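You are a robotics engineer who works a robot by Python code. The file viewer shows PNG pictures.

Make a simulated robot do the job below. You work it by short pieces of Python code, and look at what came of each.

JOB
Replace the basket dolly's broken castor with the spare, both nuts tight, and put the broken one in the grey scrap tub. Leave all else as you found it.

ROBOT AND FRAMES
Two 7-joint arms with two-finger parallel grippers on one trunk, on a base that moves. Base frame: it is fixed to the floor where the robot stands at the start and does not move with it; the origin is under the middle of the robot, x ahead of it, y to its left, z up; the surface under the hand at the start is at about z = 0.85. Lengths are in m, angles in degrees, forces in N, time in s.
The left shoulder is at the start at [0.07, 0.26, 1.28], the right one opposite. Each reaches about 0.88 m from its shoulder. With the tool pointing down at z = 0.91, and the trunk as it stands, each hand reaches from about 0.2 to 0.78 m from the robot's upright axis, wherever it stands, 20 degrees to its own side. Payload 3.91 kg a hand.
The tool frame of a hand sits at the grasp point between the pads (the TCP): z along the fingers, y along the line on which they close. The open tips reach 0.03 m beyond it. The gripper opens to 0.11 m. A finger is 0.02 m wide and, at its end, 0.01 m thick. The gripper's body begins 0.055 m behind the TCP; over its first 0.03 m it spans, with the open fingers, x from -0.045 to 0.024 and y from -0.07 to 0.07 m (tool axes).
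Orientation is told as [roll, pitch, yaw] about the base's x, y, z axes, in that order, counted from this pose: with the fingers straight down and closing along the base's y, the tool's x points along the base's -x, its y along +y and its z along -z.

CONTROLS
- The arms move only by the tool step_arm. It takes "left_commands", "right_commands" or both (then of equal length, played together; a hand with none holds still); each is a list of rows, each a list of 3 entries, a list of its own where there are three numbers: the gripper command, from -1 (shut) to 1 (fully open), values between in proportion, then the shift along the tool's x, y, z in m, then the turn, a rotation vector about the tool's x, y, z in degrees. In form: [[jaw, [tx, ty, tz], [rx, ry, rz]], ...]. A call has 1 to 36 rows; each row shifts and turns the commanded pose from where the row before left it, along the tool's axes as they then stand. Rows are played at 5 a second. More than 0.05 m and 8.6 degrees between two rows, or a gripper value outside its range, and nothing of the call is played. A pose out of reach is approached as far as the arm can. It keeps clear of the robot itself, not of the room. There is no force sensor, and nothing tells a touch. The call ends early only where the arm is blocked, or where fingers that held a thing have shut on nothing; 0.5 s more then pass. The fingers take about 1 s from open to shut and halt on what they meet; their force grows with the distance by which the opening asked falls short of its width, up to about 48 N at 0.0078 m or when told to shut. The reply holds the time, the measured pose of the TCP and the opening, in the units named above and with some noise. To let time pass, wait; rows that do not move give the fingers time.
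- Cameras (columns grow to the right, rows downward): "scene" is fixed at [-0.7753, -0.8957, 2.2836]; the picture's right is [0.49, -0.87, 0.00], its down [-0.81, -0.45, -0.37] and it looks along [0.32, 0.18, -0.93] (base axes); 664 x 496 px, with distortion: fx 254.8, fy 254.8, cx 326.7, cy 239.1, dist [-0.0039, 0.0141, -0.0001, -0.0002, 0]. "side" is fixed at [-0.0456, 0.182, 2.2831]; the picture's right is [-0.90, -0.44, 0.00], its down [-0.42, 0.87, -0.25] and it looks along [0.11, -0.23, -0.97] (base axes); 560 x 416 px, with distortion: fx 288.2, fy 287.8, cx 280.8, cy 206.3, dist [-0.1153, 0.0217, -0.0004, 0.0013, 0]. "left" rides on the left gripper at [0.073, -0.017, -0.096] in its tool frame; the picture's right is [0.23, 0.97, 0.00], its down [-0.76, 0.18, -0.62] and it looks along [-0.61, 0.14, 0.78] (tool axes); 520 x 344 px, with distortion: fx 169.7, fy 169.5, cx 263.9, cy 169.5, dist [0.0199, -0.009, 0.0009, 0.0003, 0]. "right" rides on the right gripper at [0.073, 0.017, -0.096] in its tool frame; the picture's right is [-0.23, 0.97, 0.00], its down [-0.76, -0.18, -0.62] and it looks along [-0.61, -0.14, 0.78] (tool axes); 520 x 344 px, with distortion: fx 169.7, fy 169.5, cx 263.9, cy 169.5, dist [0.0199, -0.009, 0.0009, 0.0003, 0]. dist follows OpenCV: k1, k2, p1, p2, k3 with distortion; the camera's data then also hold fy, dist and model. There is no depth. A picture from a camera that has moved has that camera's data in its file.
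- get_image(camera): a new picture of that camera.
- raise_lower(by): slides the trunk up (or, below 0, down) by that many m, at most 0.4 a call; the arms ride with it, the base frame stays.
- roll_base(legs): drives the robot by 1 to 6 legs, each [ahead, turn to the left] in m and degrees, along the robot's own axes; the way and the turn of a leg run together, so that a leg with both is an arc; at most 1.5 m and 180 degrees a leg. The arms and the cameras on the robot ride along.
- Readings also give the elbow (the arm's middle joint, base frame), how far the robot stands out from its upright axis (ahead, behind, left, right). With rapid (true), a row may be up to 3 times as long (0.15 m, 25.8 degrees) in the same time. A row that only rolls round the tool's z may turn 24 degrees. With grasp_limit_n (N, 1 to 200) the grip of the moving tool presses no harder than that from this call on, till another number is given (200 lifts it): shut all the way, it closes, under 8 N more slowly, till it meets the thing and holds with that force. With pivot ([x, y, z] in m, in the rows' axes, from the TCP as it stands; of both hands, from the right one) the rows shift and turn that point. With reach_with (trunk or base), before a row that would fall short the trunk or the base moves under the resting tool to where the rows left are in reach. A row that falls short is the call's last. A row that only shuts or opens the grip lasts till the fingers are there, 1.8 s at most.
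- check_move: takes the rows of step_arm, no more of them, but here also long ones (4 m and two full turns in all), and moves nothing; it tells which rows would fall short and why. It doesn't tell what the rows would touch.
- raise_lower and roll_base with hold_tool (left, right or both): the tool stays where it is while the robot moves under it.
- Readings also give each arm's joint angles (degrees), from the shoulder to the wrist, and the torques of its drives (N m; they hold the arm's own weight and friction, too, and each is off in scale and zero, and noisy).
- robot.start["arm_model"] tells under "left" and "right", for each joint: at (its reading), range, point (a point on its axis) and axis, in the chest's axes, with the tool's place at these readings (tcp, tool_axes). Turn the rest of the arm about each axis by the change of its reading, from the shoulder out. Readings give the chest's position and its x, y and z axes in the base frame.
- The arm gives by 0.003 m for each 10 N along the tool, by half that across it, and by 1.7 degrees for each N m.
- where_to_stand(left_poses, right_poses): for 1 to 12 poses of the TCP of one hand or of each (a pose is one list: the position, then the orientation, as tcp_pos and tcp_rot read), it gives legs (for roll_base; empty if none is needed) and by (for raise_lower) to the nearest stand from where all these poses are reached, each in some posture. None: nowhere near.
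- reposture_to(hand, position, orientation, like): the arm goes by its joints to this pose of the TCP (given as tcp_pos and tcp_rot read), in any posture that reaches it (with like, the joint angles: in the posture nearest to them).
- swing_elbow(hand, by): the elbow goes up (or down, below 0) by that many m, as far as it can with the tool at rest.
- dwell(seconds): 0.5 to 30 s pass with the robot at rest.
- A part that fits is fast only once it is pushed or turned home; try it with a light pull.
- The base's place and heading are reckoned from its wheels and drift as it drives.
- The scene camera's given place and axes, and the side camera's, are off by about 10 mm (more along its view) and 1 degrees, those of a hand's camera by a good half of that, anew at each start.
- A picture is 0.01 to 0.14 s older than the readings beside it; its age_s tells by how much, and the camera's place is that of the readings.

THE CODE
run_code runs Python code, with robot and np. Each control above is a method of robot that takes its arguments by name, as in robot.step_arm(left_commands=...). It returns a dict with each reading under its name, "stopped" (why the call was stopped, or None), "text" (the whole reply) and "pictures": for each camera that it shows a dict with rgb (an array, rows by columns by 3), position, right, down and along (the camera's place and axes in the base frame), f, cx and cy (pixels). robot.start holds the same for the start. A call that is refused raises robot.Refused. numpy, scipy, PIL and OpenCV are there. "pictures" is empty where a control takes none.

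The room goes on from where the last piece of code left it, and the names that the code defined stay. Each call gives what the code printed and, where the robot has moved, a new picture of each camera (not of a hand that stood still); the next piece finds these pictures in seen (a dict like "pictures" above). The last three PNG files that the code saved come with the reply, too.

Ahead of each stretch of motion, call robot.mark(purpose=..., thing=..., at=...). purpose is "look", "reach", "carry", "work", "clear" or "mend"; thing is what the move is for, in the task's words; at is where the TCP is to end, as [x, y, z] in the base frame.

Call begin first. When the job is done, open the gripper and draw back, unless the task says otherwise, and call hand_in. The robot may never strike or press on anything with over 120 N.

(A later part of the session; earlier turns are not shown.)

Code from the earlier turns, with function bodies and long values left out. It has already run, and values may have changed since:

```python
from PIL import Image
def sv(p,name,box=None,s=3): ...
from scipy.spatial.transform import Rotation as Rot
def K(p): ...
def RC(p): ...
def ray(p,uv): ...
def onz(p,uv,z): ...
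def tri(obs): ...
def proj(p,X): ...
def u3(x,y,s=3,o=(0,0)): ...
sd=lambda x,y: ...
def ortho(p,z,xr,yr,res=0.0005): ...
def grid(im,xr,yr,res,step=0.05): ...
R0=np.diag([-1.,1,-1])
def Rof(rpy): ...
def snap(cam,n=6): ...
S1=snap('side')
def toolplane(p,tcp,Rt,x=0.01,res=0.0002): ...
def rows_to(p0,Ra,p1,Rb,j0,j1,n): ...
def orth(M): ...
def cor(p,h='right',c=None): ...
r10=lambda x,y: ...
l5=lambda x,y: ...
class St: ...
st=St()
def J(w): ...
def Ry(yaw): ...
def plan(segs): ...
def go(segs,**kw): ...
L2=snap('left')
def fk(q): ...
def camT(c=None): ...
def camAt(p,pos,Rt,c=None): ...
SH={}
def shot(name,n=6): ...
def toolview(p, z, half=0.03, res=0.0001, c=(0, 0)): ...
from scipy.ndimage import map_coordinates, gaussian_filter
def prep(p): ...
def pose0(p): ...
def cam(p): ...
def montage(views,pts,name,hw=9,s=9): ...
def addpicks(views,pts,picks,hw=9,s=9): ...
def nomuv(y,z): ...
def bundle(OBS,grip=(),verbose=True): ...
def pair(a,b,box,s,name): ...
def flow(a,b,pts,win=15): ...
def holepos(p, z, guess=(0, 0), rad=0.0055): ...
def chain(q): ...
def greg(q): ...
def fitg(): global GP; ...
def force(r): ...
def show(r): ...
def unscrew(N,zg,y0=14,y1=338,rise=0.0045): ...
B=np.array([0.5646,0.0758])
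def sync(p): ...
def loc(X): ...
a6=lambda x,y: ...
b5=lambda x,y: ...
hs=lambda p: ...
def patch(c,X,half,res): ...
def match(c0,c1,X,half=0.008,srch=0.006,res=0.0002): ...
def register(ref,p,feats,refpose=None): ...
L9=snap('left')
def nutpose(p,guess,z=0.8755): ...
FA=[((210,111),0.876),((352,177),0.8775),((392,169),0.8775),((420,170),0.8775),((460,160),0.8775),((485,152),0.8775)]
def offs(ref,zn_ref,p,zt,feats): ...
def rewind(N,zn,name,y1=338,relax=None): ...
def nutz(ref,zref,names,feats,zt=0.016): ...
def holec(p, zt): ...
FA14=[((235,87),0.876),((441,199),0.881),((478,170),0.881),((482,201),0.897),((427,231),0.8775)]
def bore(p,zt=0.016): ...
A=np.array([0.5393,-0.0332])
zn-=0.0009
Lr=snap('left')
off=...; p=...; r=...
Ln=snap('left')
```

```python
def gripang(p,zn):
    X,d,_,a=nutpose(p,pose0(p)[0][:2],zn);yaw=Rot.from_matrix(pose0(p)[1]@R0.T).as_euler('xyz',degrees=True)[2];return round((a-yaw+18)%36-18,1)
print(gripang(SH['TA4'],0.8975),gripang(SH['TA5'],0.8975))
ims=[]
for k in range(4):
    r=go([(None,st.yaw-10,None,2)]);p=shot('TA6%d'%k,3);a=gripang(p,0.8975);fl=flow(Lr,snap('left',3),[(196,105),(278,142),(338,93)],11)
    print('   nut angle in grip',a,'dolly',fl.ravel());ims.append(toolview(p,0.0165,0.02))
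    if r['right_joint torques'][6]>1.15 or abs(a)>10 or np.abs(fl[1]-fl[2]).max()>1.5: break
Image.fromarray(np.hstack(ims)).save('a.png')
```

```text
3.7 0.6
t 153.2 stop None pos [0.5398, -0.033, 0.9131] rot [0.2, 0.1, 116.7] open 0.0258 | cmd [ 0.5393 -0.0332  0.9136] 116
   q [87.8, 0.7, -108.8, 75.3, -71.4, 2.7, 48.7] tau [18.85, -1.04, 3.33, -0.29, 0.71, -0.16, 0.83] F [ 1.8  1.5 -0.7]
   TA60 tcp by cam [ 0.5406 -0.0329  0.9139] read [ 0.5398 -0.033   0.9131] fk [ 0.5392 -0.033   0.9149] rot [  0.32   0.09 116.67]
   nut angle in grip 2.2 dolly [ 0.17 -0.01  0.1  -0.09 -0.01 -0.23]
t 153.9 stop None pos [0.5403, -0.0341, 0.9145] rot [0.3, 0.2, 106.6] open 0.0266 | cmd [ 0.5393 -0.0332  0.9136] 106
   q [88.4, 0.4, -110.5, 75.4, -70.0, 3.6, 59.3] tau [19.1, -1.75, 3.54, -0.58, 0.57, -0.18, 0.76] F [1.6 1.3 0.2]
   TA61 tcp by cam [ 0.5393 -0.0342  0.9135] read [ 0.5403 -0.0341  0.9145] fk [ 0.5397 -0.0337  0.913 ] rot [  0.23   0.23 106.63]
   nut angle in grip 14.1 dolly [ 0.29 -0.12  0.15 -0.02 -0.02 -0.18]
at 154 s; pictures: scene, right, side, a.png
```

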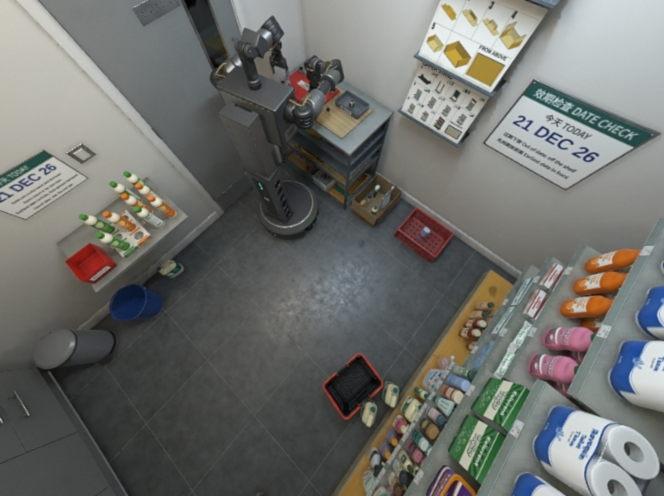

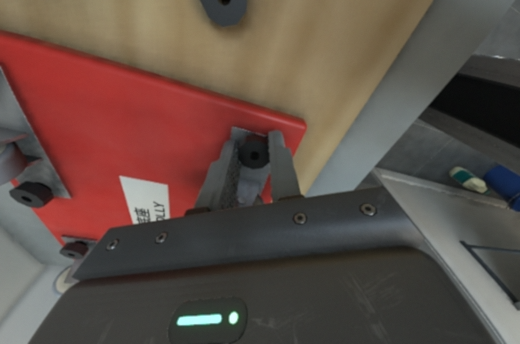

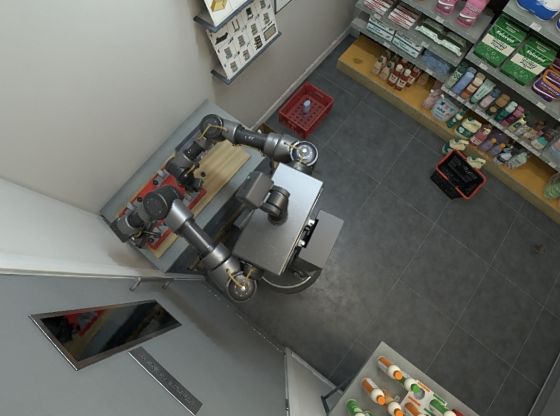

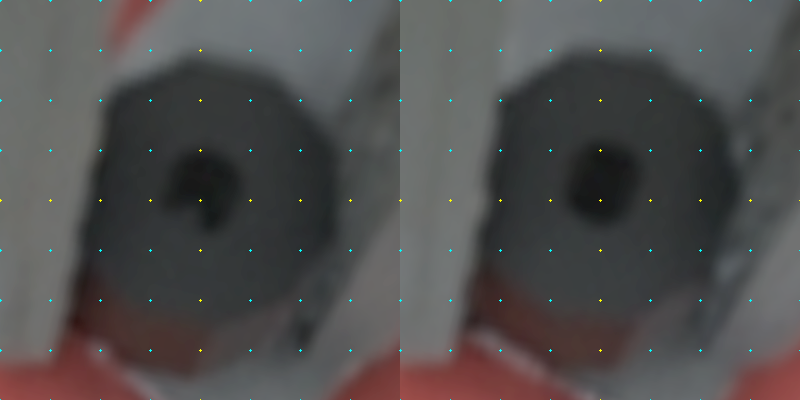

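```python
robot.mark(purpose='clear',thing='first nut',at=[*A,0.94])
r=go([(None,None,J(0.038),1),([*A,0.94],None,None,2)]);p=shot('TA7');sync(p);pA=p
print(nutpose(p,A,0.8973))
NB=np.array([0.5595,-0.1246])
robot.mark(purpose='reach',thing='second nut',at=[*NB,0.892])
r=go([([0.557,-0.116,0.942],205,J(0.04),4),([*NB,0.925],227,None,1)],rapid=True);p=shot('NB0');sync(p)
print(nutpose(p,NB));z=pose0(p)[0][2]-0.8755;print(holepos(p,z))
Image.fromarray(np.hstack([toolview(pA,pose0(pA)[0][2]-0.8973),toolview(p,z)])).save('a.png')
```

```text
t 155.2 stop None pos [0.5397, -0.0339, 0.9403] rot [-0.3, 0.1, 105.9] open 0.0374 | cmd [ 0.5393 -0.0332  0.94  ] 106
   q [92.3, 0.9, -111.1, 78.7, -69.7, 6.0, 62.5] tau [18.47, -1.21, 2.37, 0.06, 0.02, 0.03, 0.21] F [-0.1 -0.4 -0.8]
   TA7 tcp by cam [ 0.5404 -0.0323  0.9373] read [ 0.5397 -0.0339  0.9403] fk [ 0.5404 -0.0335  0.9406] rot [ -0.25   0.12 105.97]
sync [ 0.0004  0.0001 -0.0012]
(array([ 0.5391, -0.032 ,  0.8973]), np.float64(0.0066), 'grip yaw mod 36', np.float64(12.8))
t 156.6 stop None pos [0.5594, -0.1235, 0.9258] rot [-0.1, -0.2, -132.8] open 0.0407 | cmd [ 0.5595 -0.1246  0.925 ] 227
   q [98.0, 8.8, -126.8, 84.5, -55.2, 11.2, -60.6] tau [19.57, -0.91, 2.27, -0.72, 0.02, 0.0, 0.23] F [ 0.2 -0.5  0.6]
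   NB0 tcp by cam [ 0.5598 -0.1251  0.9246] read [ 0.5594 -0.1235  0.9258] fk [ 0.5592 -0.1245  0.9242] rot [  -0.21   -0.03 -132.72]
sync [-0.0003  0.0003  0.0002]
(array([ 0.5591, -0.1248,  0.8755]), np.float64(0.0076), 'grip yaw mod 36', np.float64(10.7))
(array([-0.0006,  0.0001]), np.float64(0.007566032641437184))
at 157 s; pictures: scene, right, side, a.png
```

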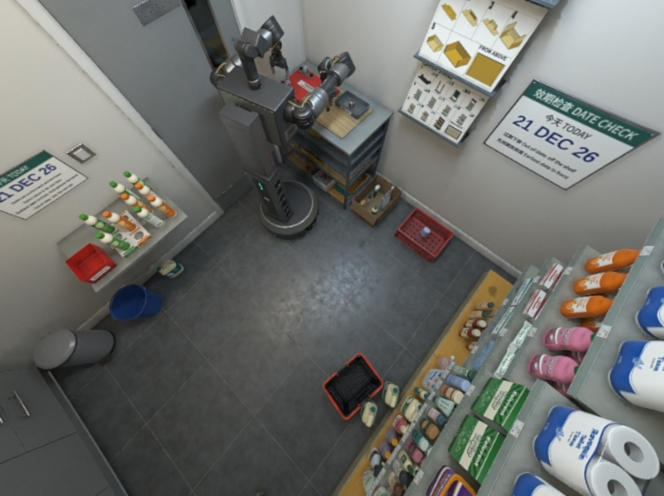

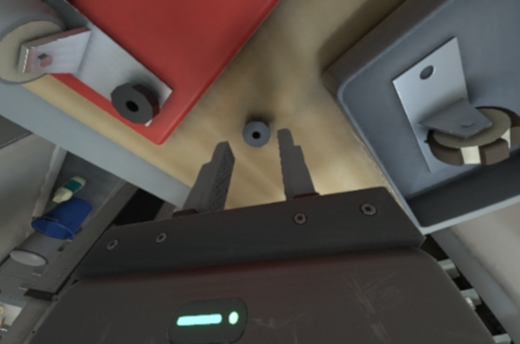

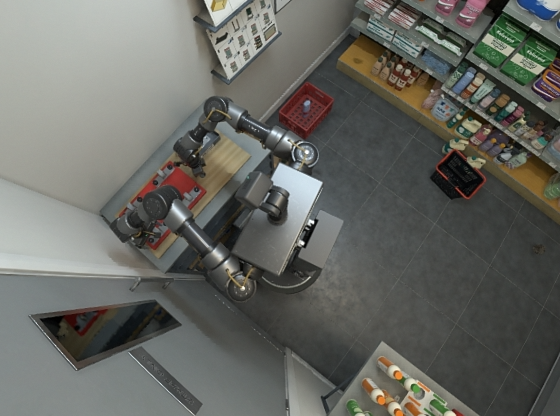

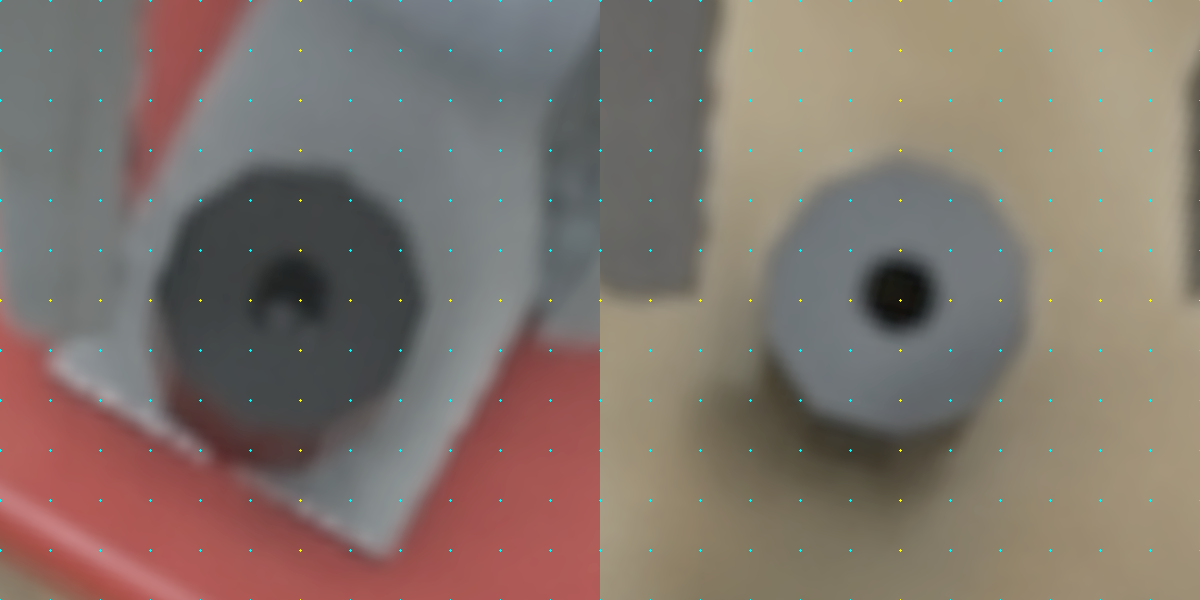

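```python
NB=st.p[:2]+(Ry(st.yaw)@[-0.0004,0.0001,0])[:2]
r=go([([*NB,0.8917],None,J(0.036),3),(None,None,-1,1)]);p=shot('NB1');zt=pose0(p)[0][2]-0.8750;print(zt,holepos(p,zt))
assert abs(r['right_opening']-0.0265)<0.0015
robot.mark(purpose='carry',thing='second nut, onto its stud',at=[*B,0.918])
r=go([([*NB,0.915],None,None,1),([0.560,-0.105,0.965],252,None,3),([0.561,-0.05,0.99],277,None,3),([0.564,0.05,0.99],311,None,4),([*B,0.975],319.5,None,1),([*B,0.94],336,None,2),([*B,0.926],338,None,2)]);p=shot('NB2');sync(p)
FB=[((108,153),0.876),((389,120),0.881),((392,62),0.881),((425,94),0.897),((438,155),0.8775),((385,175),0.8775),((355,183),0.8775)]
d1=offs(SH['B2'],0.8983,p,zt,FB);d2=offs(SH['Bs2'],0.8992,p,zt,FB)
L10=snap('left');pair(L9,L10,(0,0,150,85),7,'a.png')
```

```text
t 158.1 stop None pos [0.5588, -0.1249, 0.892] rot [-0.1, -0.1, -132.8] open 0.0265 | cmd [ 0.559  -0.1247  0.8917] 227
   q [94.2, 7.9, -127.9, 81.4, -53.4, 9.5, -62.0] tau [19.08, -0.31, 1.79, -0.16, 0.07, 0.14, 0.19] F [-0.3 -0.4 -0.3]
   NB1 tcp by cam [ 0.5596 -0.1245  0.8926] read [ 0.5588 -0.1249  0.892 ] fk [ 0.5591 -0.1238  0.8911] rot [  -0.18   -0.12 -132.87]
0.017305440489152835 (array([-0.0001, -0.0003]), np.float64(0.007701136149540786))
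t 161.8 stop None pos [0.5658, 0.0765, 0.9264] rot [0.1, 0.1, -22.3] open 0.0265 | cmd [0.5646 0.0758 0.926 ] 338
   q [96.7, -23.2, -137.7, 54.7, -48.3, 32.0, -160.0] tau [18.14, 0.48, 0.52, -2.21, 0.13, 0.01, 0.33] F [ 0.2 -0.1 -1.5]
   NB2 tcp by cam [0.5664 0.0765 0.9268] read [0.5658 0.0765 0.9264] fk [0.5659 0.0758 0.927 ] rot [  0.03   0.08 -22.33]
sync [0.0011 0.0007 0.0006]
  scores [1.0, 1.0, 0.98, 0.99, 1.0, 0.99, 0.99] res px [ 0.03  0.06 -0.02 -0.    0.21 -0.07 -0.12 -0.03 -0.04  0.03  0.01  0.03
 -0.04  0.05]
stud [0.5641 0.0763 0.8983] nut [0.566  0.0762 0.9089] tcp [0.5658 0.0767 0.9262] d [-0.0019  0.0001 -0.0106]
  scores [1.0, 1.0, 0.99, 0.99, 1.0, 0.99, 0.99] res px [ 0.03  0.05  0.05 -0.07  0.18 -0.06 -0.11 -0.02 -0.06  0.05 -0.07  0.09
 -0.02  0.01]
stud [0.5643 0.0756 0.8992] nut [0.566  0.0755 0.9087] tcp [0.5658 0.0759 0.926 ] d [-0.0017  0.0001 -0.0095]
at 162 s; pictures: scene, right, side, a.png
```

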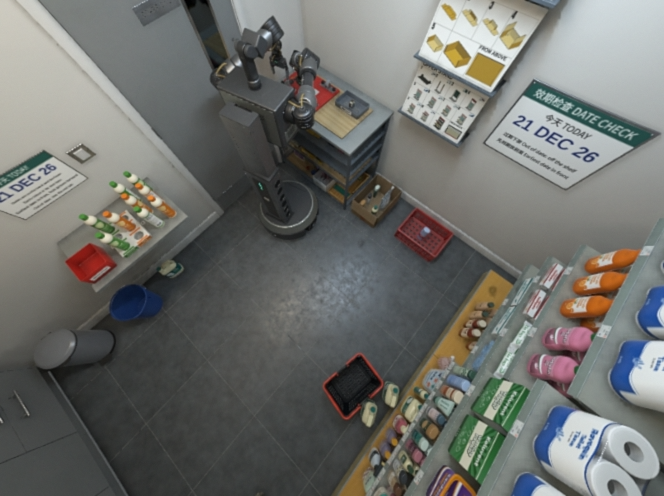

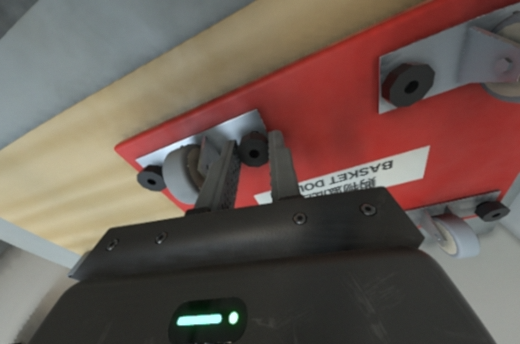

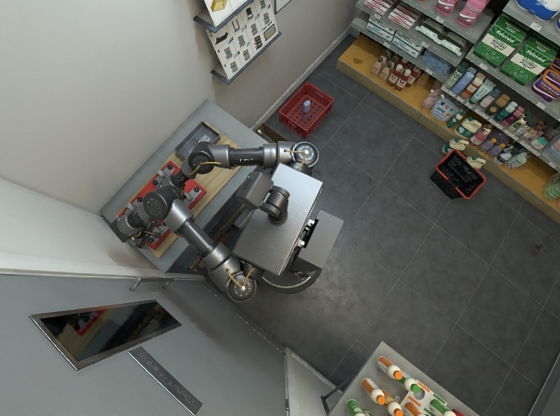

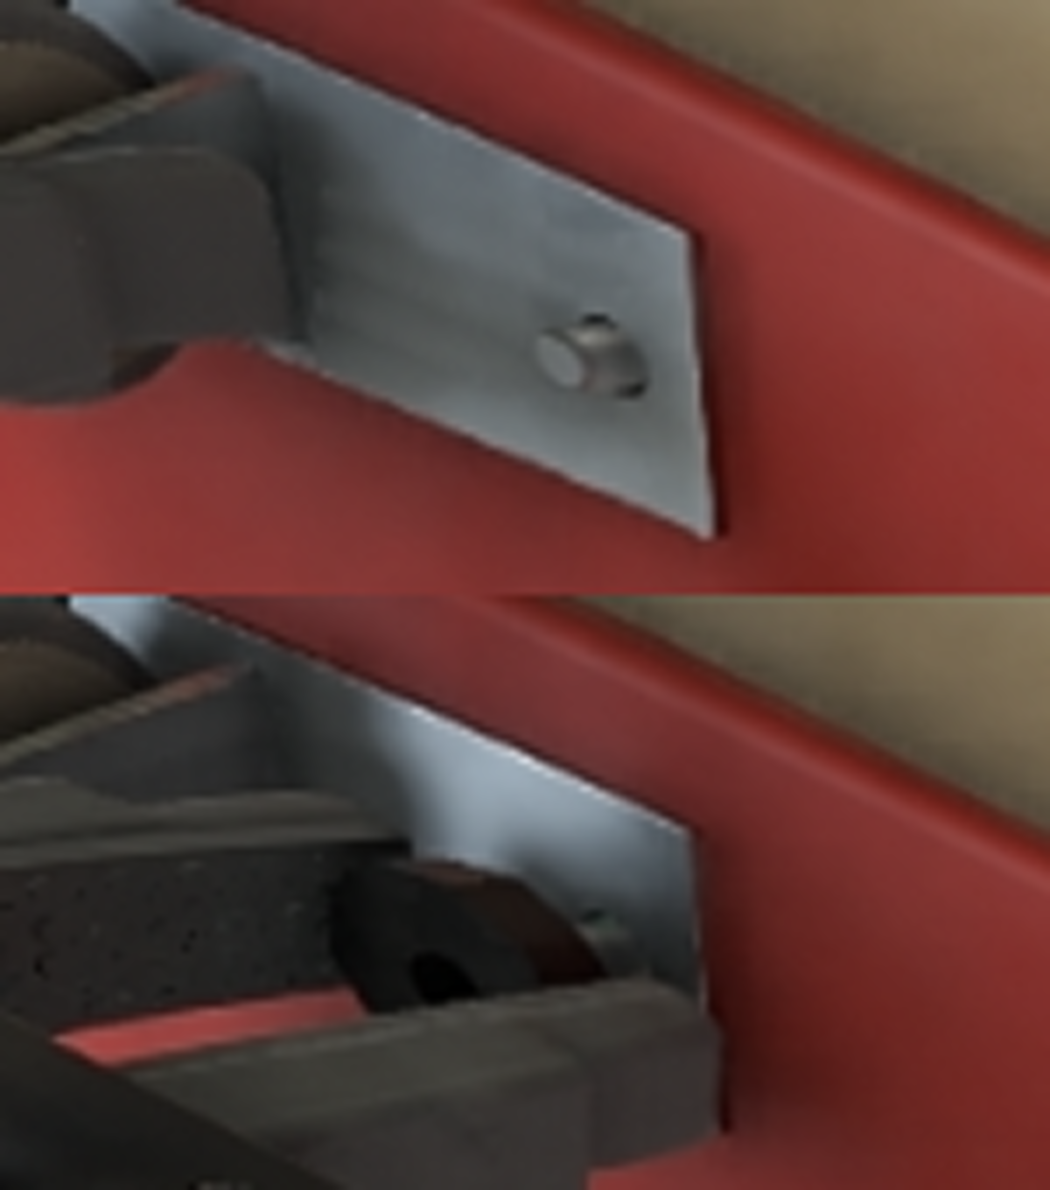

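```python
q=st.p+[-0.0018,0.0001,0]
r=go([(q+[0,0,-0.001],None,None,2),(q+[0,0,-0.009],None,None,3)]);p=shot('NB3')
d1=offs(SH['B2'],0.8983,p,zt,FB);nutz(SH['B2'],0.8983,['Bs2','Bs3','Bs4','NB3'],FB)
```

```text
t 163.1 stop None pos [0.5639, 0.0757, 0.9214] rot [0.0, 0.0, -22.4] open 0.0265 | cmd [0.5639 0.0766 0.9176] 338
   q [95.9, -23.4, -138.1, 54.5, -48.0, 31.6, -159.9] tau [15.54, -0.07, 0.11, -0.95, -0.2, 0.12, 0.28] F [-0.6 -1.1 -6. ]
   NB3 tcp by cam [0.5651 0.0757 0.919 ] read [0.5639 0.0757 0.9214] fk [0.5636 0.0761 0.9198] rot [  0.08   0.04 -22.36]
  scores [1.0, 0.99, 0.99, 1.0, 1.0, 0.98, 0.98] res px [ 0.03  0.03 -0.1  -0.04 -0.03 -0.01  0.12 -0.03 -0.07  0.08  0.08 -0.04
 -0.04  0.04]
stud [0.5641 0.0763 0.8983] nut [0.5642 0.0762 0.902 ] tcp [0.564  0.0767 0.9194] d [-0.0001  0.0001 -0.0037]
  scores [1.0, 1.0, 0.99, 1.0, 1.0, 0.99, 0.99] res px [ 0.01  0.01 -0.06  0.06  0.01 -0.    0.   -0.03  0.03 -0.02  0.05 -0.05
 -0.03  0.02]
Bs2 nut top z 0.8993 miss [0.0001 0.0001] tcp z 0.9153
  scores [1.0, 1.0, 0.99, 0.99, 1.0, 0.99, 0.99] res px [ 0.04  0.04 -0.08 -0.03  0.12 -0.04 -0.03 -0.04 -0.03  0.02  0.01  0.05
 -0.04  0.05]
Bs3 nut top z 0.9005 miss [0. 0.] tcp z 0.9173
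  scores [1.0, 1.0, 0.99, 0.99, 1.0, 0.98, 0.99] res px [ 0.03 -0.   -0.13  0.04  0.01 -0.05  0.04 -0.03 -0.03  0.05  0.09 -0.01
 -0.01  0.03]
Bs4 nut top z 0.9013 miss [0. 0.] tcp z 0.9190
  scores [1.0, 0.99, 0.99, 1.0, 1.0, 0.98, 0.98] res px [ 0.03  0.03 -0.1  -0.04 -0.03 -0.01  0.12 -0.03 -0.07  0.08  0.08 -0.04
 -0.04  0.04]
NB3 nut top z 0.9017 miss [0. 0.] tcp z 0.9194
at 163 s; pictures: scene, right, side
```

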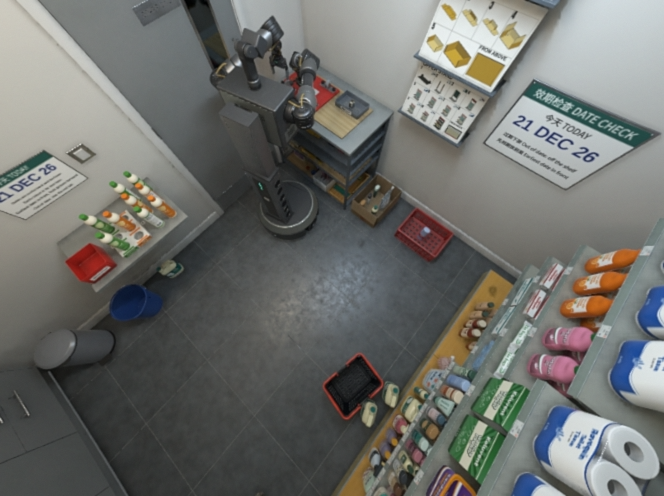

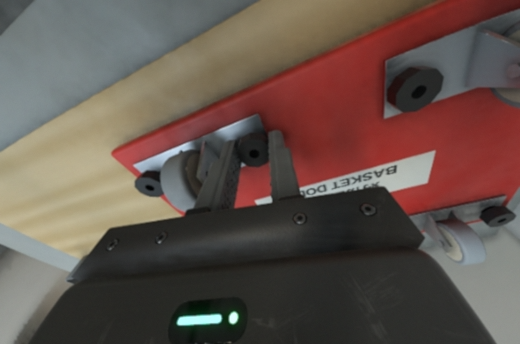

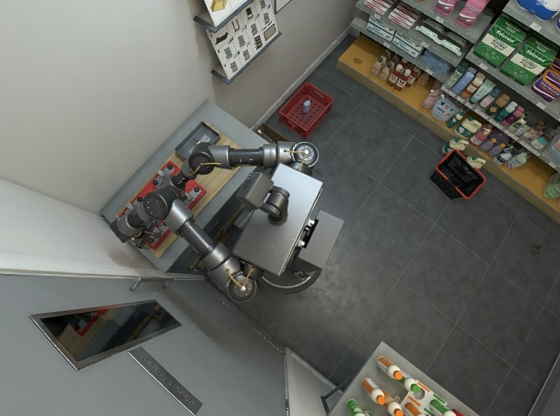

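```python
B=np.array([0.5642,0.0763])
robot.mark(purpose='work',thing='second nut: screw on and tighten',at=[*B,0.914])
r=go([([*B,0.9165],14,None,14),([*B,0.9218],None,None,2)]);p=shot('NB4');print(holepos(p,zt))
```

```text
t 166.6 stop None pos [0.5648, 0.0764, 0.9187] rot [0.0, 0.1, 14.1] open 0.0265 | cmd [0.5642 0.0763 0.9218] 14
   q [85.5, -20.8, -110.8, 40.5, -74.0, 11.6, 139.7] tau [20.11, -1.88, 1.54, 0.05, -0.39, 0.19, 0.33] F [-1.5 -1.4  5. ]
   NB4 tcp by cam [0.5649 0.0761 0.9187] read [0.5648 0.0764 0.9187] fk [0.5632 0.0756 0.9202] rot [ 0.01  0.09 14.08]
(array([-0.0005, -0.0003]), np.float64(0.007833910010731223))
at 167 s; pictures: scene, right, side
```

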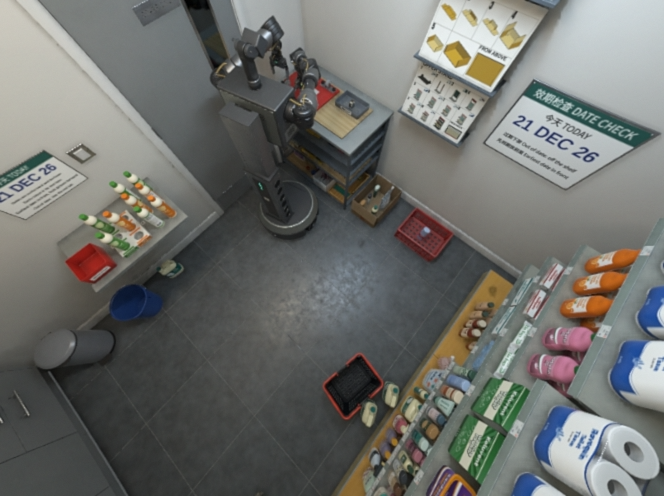

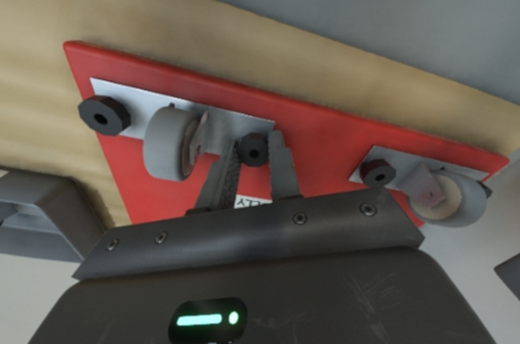

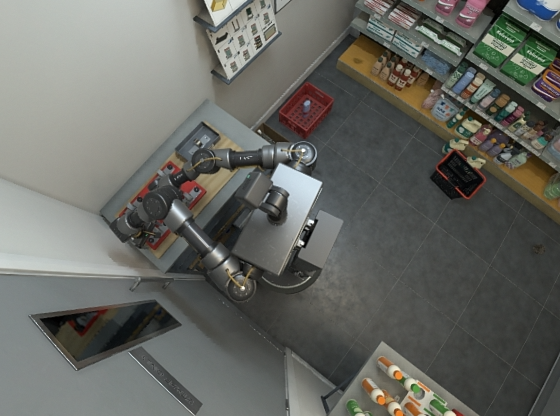

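```python
zn=0.9008;B=np.array([0.5645,0.0761])
for k in range(3):
    off=rewind(B,zn,'TB%d'%k,relax=0.9187 if k==0 else None);assert np.linalg.norm(off)<0.003
    r=go([([*B,zn+0.0163],None,-1,1),(None,None,None,1),([*B,zn+0.0153],14,None,14)]);zn-=0.0009
    assert r['right_joint torques'][6]<0.5 and not r['stopped']
off=rewind(B,zn,'TB3',y1=194)
nutz(SH['B2'],0.8983,['TB0','TB1','TB2'],FB)
print(gripang(SH['TB3'],zn))
```

```text
t 170.4 stop None pos [0.5636, 0.0751, 0.9171] rot [0.0, -0.1, -21.9] open 0.0354 | cmd [0.5645 0.0761 0.9173] 338
   q [94.4, -23.0, -135.5, 53.2, -51.4, 29.6, -163.1] tau [18.26, -0.02, 0.49, -2.18, 0.19, 0.06, 0.24] F [ 0.2  0.2 -1. ]
   TB0 tcp by cam [0.565  0.0756 0.9159] read [0.5636 0.0751 0.9171] fk [0.5626 0.0757 0.9159] rot [ -0.01  -0.15 -21.94]
sync [-0.0006 -0.0007 -0.0008]
   nut off [ 0.0012 -0.0006] dia 0.00798 at [0.5651 0.0748]
t 174.1 stop None pos [0.5637, 0.076, 0.9164] rot [-0.2, -0.3, 13.7] open 0.0268 | cmd [0.5645 0.0761 0.9161] 14
   q [84.0, -21.4, -108.1, 37.3, -75.7, 8.9, 137.0] tau [18.12, -2.66, 0.89, -0.24, 0.14, 0.02, 0.31] F [ 0.1 -0.1  0.2]
t 178.0 stop None pos [0.5641, 0.0763, 0.9167] rot [0.0, 0.0, -21.9] open 0.0347 | cmd [0.5645 0.0761 0.9164] 338
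   q [94.8, -23.5, -137.2, 52.9, -49.7, 31.1, -162.1] tau [17.76, -0.6, 0.5, -2.27, -0.01, 0.11, 0.29] F [-0.3 -0.3 -1.4]
   TB1 tcp by cam [0.5667 0.0757 0.9167] read [0.5641 0.0763 0.9167] fk [0.5647 0.0764 0.9166] rot [ -0.16  -0.01 -21.9 ]
sync [ 0.0005 -0.0001  0.0003]
   nut off [-0.0002 -0.0011] dia 0.00796 at [0.5648 0.075 ]
t 182.3 stop None pos [0.5637, 0.077, 0.9152] rot [-0.1, -0.2, 13.7] open 0.0264 | cmd [0.5645 0.0761 0.9152] 14
   q [84.7, -21.4, -110.6, 38.7, -74.3, 11.0, 138.8] tau [16.27, -3.16, 1.49, 0.88, -0.09, 0.38, 0.29] F [-2.1  0.3 -1.7]
t 186.0 stop None pos [0.5635, 0.0753, 0.9133] rot [-0.1, -0.2, -21.9] open 0.0345 | cmd [0.5645 0.0761 0.9155] 338
   q [94.0, -23.1, -135.6, 52.4, -51.4, 29.7, -163.4] tau [17.59, -0.75, 0.5, -2.24, 0.0, 0.17, 0.2] F [-0.6 -0.3 -1.4]
   TB2 tcp by cam [0.5649 0.0755 0.9131] read [0.5635 0.0753 0.9133] fk [0.5644 0.0762 0.9144] rot [  0.01  -0.12 -21.92]
sync [-0.0007 -0.0007 -0.0023]
   nut off [ 0.0003 -0.0003] dia 0.00788 at [0.5641 0.0751]
t 189.6 stop None pos [0.5633, 0.0752, 0.9132] rot [-0.1, 0.1, 13.6] open 0.0261 | cmd [0.5645 0.0761 0.9143] 14
   q [84.1, -22.0, -110.1, 36.7, -74.9, 10.9, 137.4] tau [20.21, -3.5, 1.47, -0.7, 1.25, -0.07, 0.25] F [2.6 3.1 2.3]
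t 192.2 stop None pos [0.5646, 0.0766, 0.9151] rot [0.1, -0.1, -165.8] open 0.035 | cmd [0.5645 0.0761 0.9146] 194
   q [89.8, -22.4, -125.7, 45.8, -62.9, 23.8, -30.2] tau [17.76, -0.88, 0.36, -1.48, 0.17, 0.06, 0.23] F [ 0.3  0.  -1.7]
   TB3 tcp by cam [0.5651 0.077  0.9134] read [0.5646 0.0766 0.9151] fk [0.565  0.0767 0.915 ] rot [   0.15   -0.12 -165.73]
sync [-0.      0.0007 -0.0003]
   nut off [-0.0004 -0.0007] dia 0.00772 at [0.5641 0.0761]
  scores [1.0, 1.0, 0.99, 1.0, 1.0, 0.99, 0.99] res px [ 0.04  0.05 -0.08  0.06  0.07 -0.03  0.02 -0.11 -0.04  0.04 -0.01  0.
 -0.04  0.03]
TB0 nut top z 0.9010 miss [0.0001 0.0001] tcp z 0.9161
  scores [1.0, 1.0, 0.99, 1.0, 1.0, 0.99, 0.99] res px [ 0.02  0.03 -0.08 -0.01  0.   -0.    0.04 -0.02 -0.    0.02  0.04 -0.04
 -0.03  0.02]
TB1 nut top z 0.8995 miss [0.0001 0.0001] tcp z 0.9162
  scores [1.0, 1.0, 0.98, 0.99, 1.0, 0.99, 0.9] res px [ 0.06  0.07 -0.03 -0.04  0.11 -0.13 -0.06 -0.02 -0.05  0.1   0.02 -0.05
 -0.05  0.19]
TB2 nut top z 0.8987 miss [0.0001 0.0001] tcp z 0.9133
-1.3
at 192 s; pictures: scene, right, side
```

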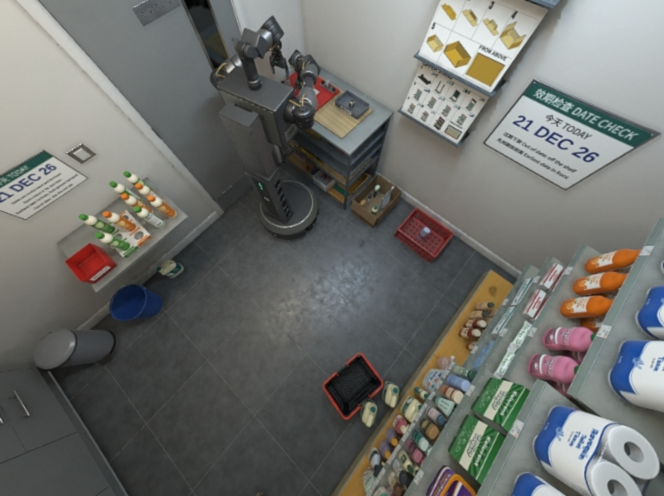

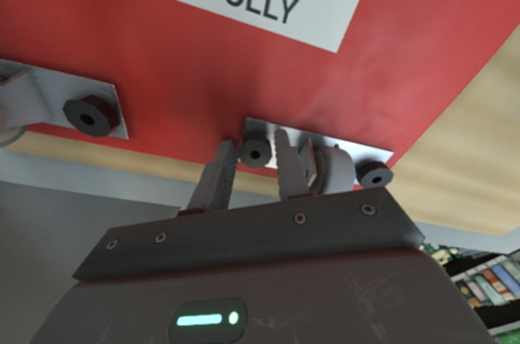

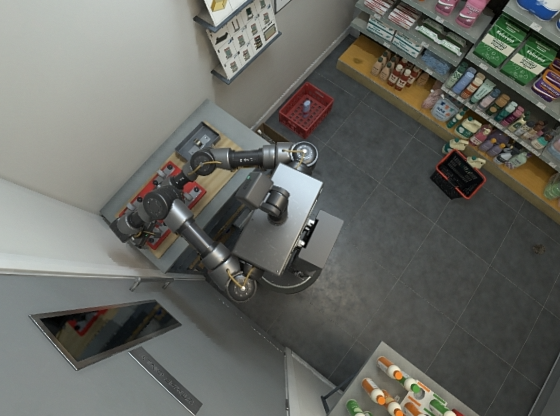

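```python
B=np.array([0.5641,0.0760]);Lr=snap('left')
r=go([([*B,0.9140],None,-1,1),(None,None,None,1),([*B,0.9137],98,None,4),(None,70,None,2)]);p=shot('TB4',3);print(gripang(p,0.8975))
ims=[toolview(p,0.0165,0.018)];peak=0
for k in range(5):
    r=go([(None,st.yaw-12,None,2)]);p=shot('TB5%d'%k,3);a=gripang(p,0.8975);fl=flow(Lr,snap('left',3),[(196,105),(278,142),(338,93)],11)
    print('   nut angle in grip',a,'dolly',fl.ravel());ims.append(toolview(p,0.0165,0.018));peak=max(peak,r['right_joint torques'][6])
    if peak>1.15 or (abs(a)>7 and peak>0.65) or np.abs(fl[1]-fl[2]).max()>1.5: break
Image.fromarray(np.hstack(ims)).save('a.png')
```

```text
t 194.4 stop None pos [0.5638, 0.0761, 0.9142] rot [-0.1, 0.1, 70.0] open 0.0261 | cmd [0.5641 0.076  0.9137] 70
   q [85.2, -21.8, -113.0, 38.9, -73.0, 13.3, 83.6] tau [18.95, -3.23, 1.94, -0.52, 1.23, 0.02, 0.39] F [1.9 3.4 0.3]
   TB4 tcp by cam [0.5643 0.0763 0.914 ] read [0.5638 0.0761 0.9142] fk [0.5642 0.0763 0.9147] rot [ 0.    0.22 69.94]
-0.8
t 195.2 stop None pos [0.5638, 0.0763, 0.9142] rot [0.0, 0.4, 58.3] open 0.0261 | cmd [0.5641 0.076  0.9137] 58
   q [85.1, -21.9, -112.8, 38.3, -73.4, 13.4, 94.8] tau [18.25, -2.06, 0.91, -1.23, 0.68, -0.06, 0.54] F [ 1.7  1.3 -0.8]
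   TB50 tcp by cam [0.5653 0.0762 0.9138] read [0.5638 0.0763 0.9142] fk [0.5643 0.0755 0.9151] rot [ 0.08  0.29 58.26]
   nut angle in grip -0.1 dolly [ 0.04  0.6   0.02  0.3  -0.1   0.5 ]
t 195.9 stop None pos [0.5638, 0.0765, 0.9141] rot [-0.1, 0.3, 46.4] open 0.0258 | cmd [0.5641 0.076  0.9137] 46
   q [85.0, -22.0, -113.0, 38.2, -73.2, 13.5, 106.7] tau [18.6, -1.71, 1.27, -1.07, 0.89, -0.14, 0.61] F [ 2.4  1.8 -0.6]
   TB51 tcp by cam [0.5643 0.0763 0.9137] read [0.5638 0.0765 0.9141] fk [0.564  0.0761 0.9139] rot [ 0.02  0.29 46.37]
   nut angle in grip 1.3 dolly [-0.11  0.59 -0.19  0.37 -0.24  0.49]
t 196.6 stop None pos [0.5649, 0.0771, 0.9138] rot [0.0, 0.2, 34.7] open 0.0264 | cmd [0.5641 0.076  0.9137] 34
   q [85.8, -21.8, -114.0, 39.4, -72.5, 14.6, 119.6] tau [17.26, -2.12, 1.24, -1.04, -0.1, 0.07, 0.81] F [-0.4 -0.5 -0.6]
   TB52 tcp by cam [0.5657 0.0758 0.9132] read [0.5649 0.0771 0.9138] fk [0.5646 0.076  0.9171] rot [ 0.01  0.26 34.64]
   nut angle in grip 11.0 dolly [-0.3   0.44 -0.19  0.36 -0.26  0.37]
at 197 s; pictures: scene, right, side, a.png
```

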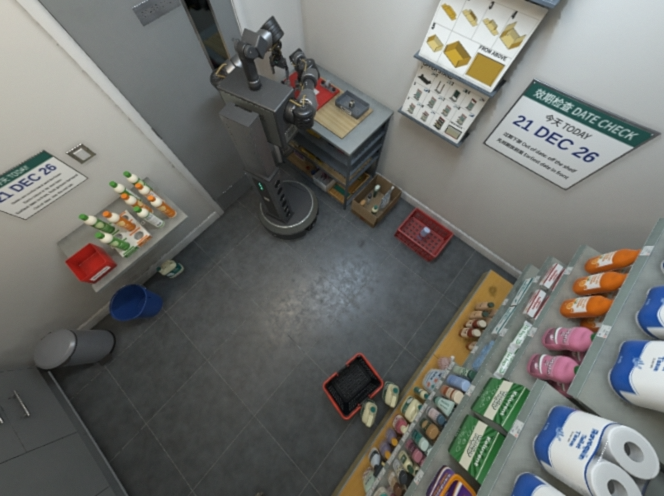

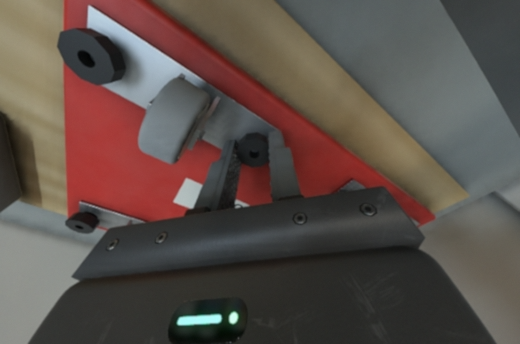

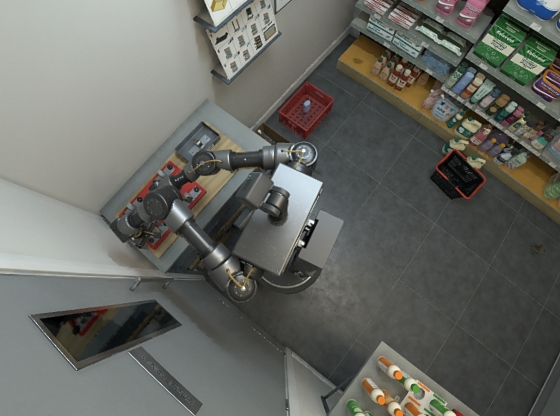

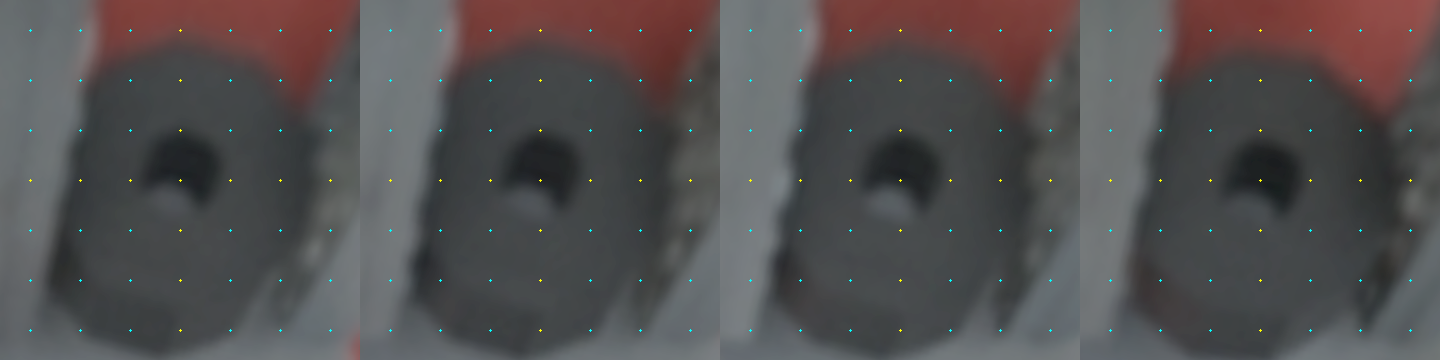

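```python
robot.mark(purpose='clear',thing='second nut',at=[0.55,-0.06,1.045])
r=go([(None,None,J(0.037),1),([*B,0.975],None,None,3),([0.562,0.058,1.015],28,J(0.055),1),([0.55,-0.06,1.045],10,1,4)]);p=shot('END')
Le=snap('left');Se=snap('side')
sv(p,'a.png');pair(L2,Le,(0,0,340,170),3.5,'b.png')
xr,yr=(0.35,0.85),(-0.45,0.1)
Image.fromarray(np.hstack([grid(ortho(S1,0.863,xr,yr,0.0007),xr,yr,0.0007),grid(ortho(Se,0.863,xr,yr,0.0007),xr,yr,0.0007)])).save('c.png')
print(flow(L2,Le,[(74,52),(98,33),(102,76),(66,102),(196,105),(278,142),(338,93)],11))
```

```text
t 199.2 stop None pos [0.55, -0.0589, 1.046] rot [0.2, -0.2, 10.1] open 0.1103 | cmd [ 0.55  -0.06   1.045] 10
   q [104.8, 5.3, -109.6, 84.9, -73.0, 16.0, 159.5] tau [17.64, -0.19, 2.55, -0.51, 0.19, 0.03, 0.28] F [ 0.2  0.1 -2.4]
   END tcp by cam [ 0.5513 -0.0601  1.0458] read [ 0.55   -0.0589  1.046 ] fk [ 0.55   -0.06    1.0467] rot [ 0.16 -0.25 10.  ]
[[-0.2   0.69]
 [ 0.32  0.79]
 [ 0.26  0.54]
 [-0.35  0.03]
 [-0.44  0.62]
 [-0.27  0.41]
 [-0.01  0.18]]
at 199 s; pictures: scene, right, side, a.png, b.png, c.png
```

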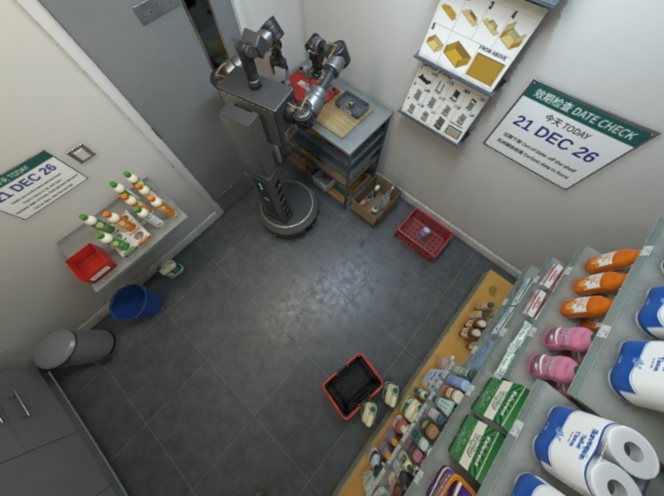

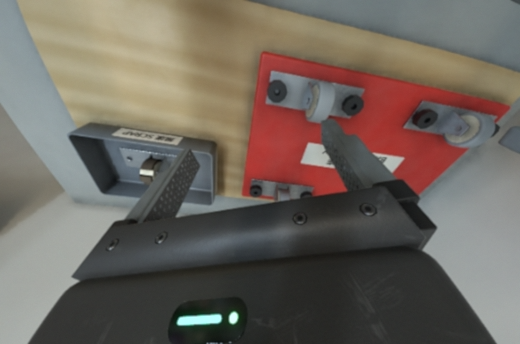

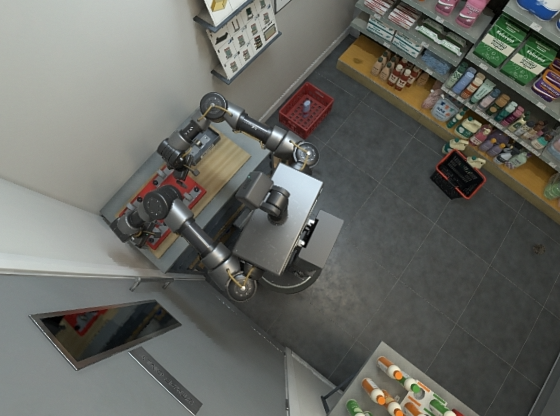

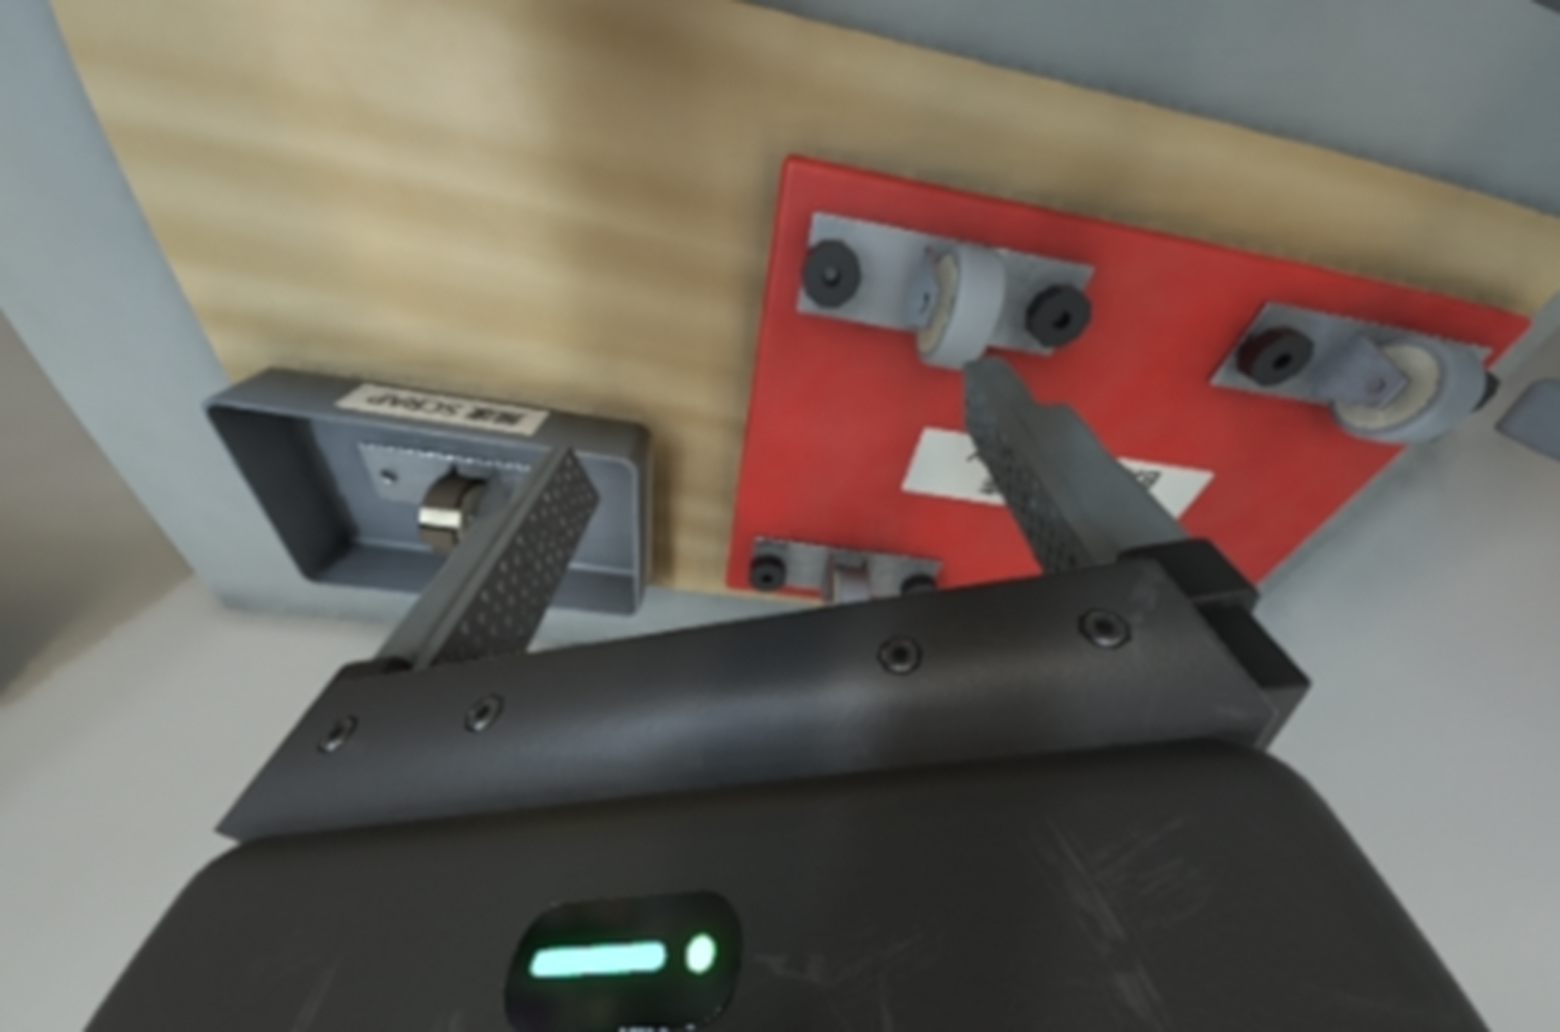

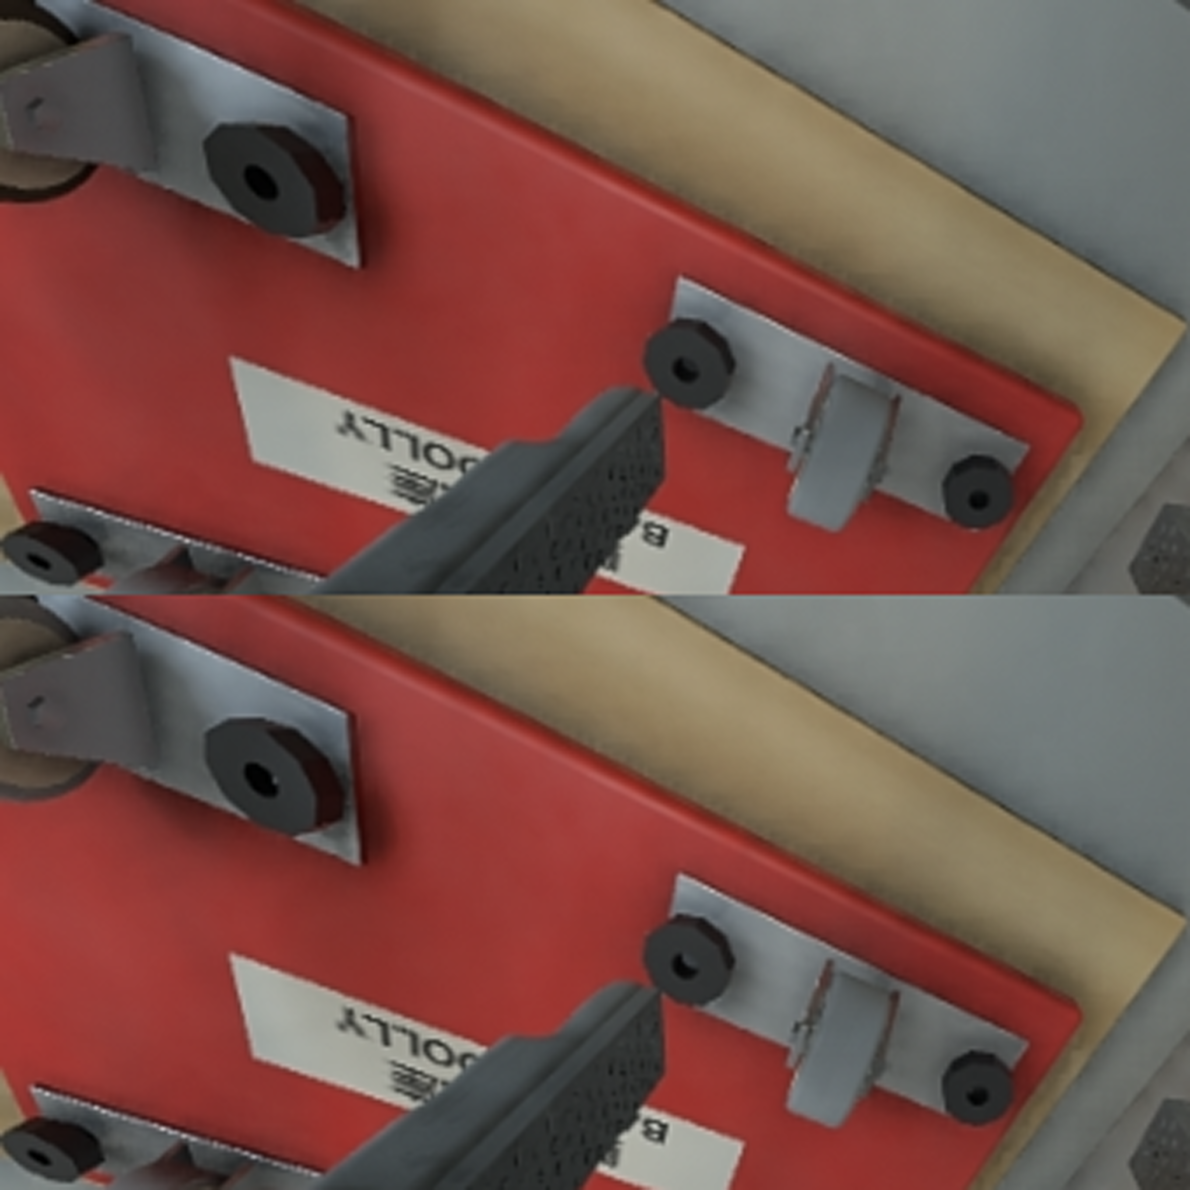

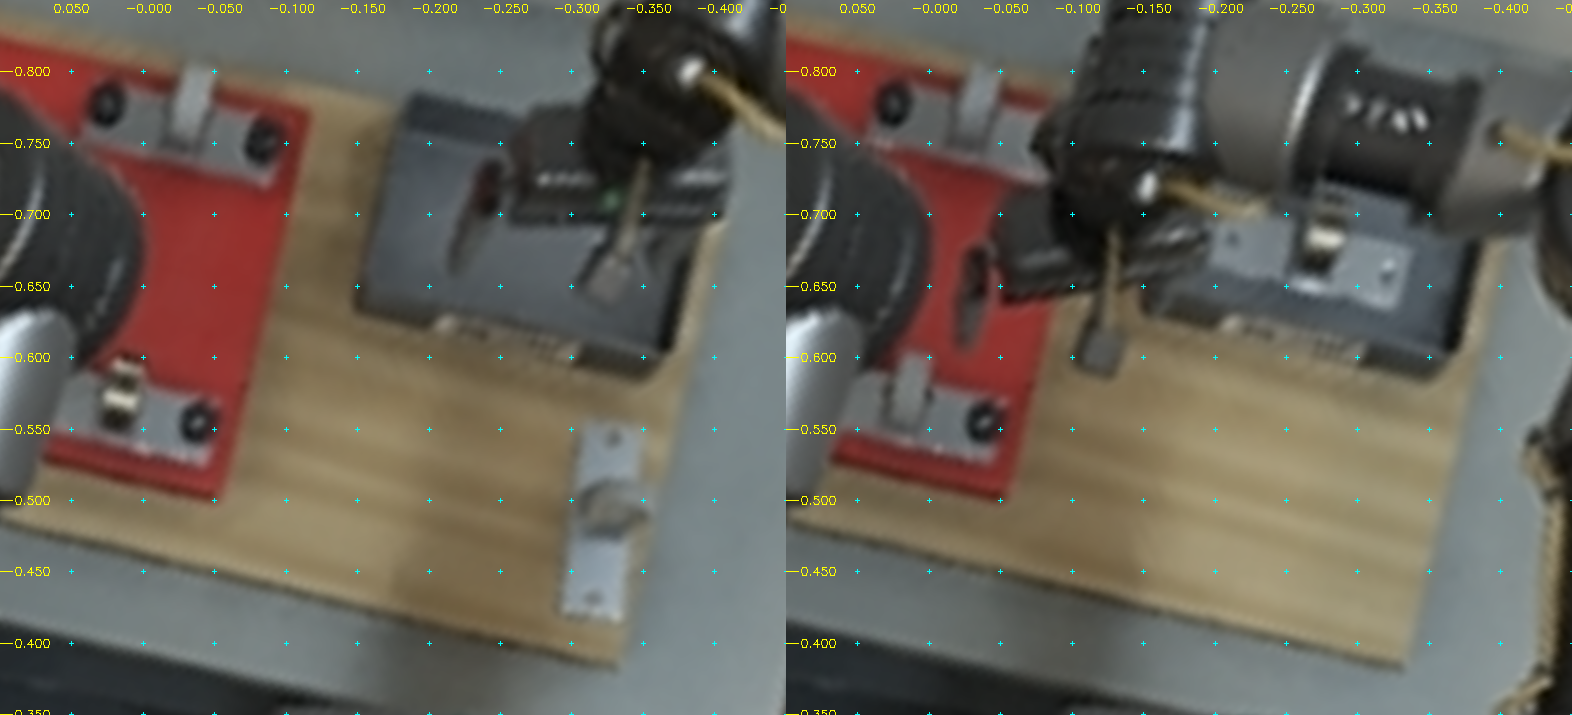

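Request:
hand_in()

```text
Handed in.
```

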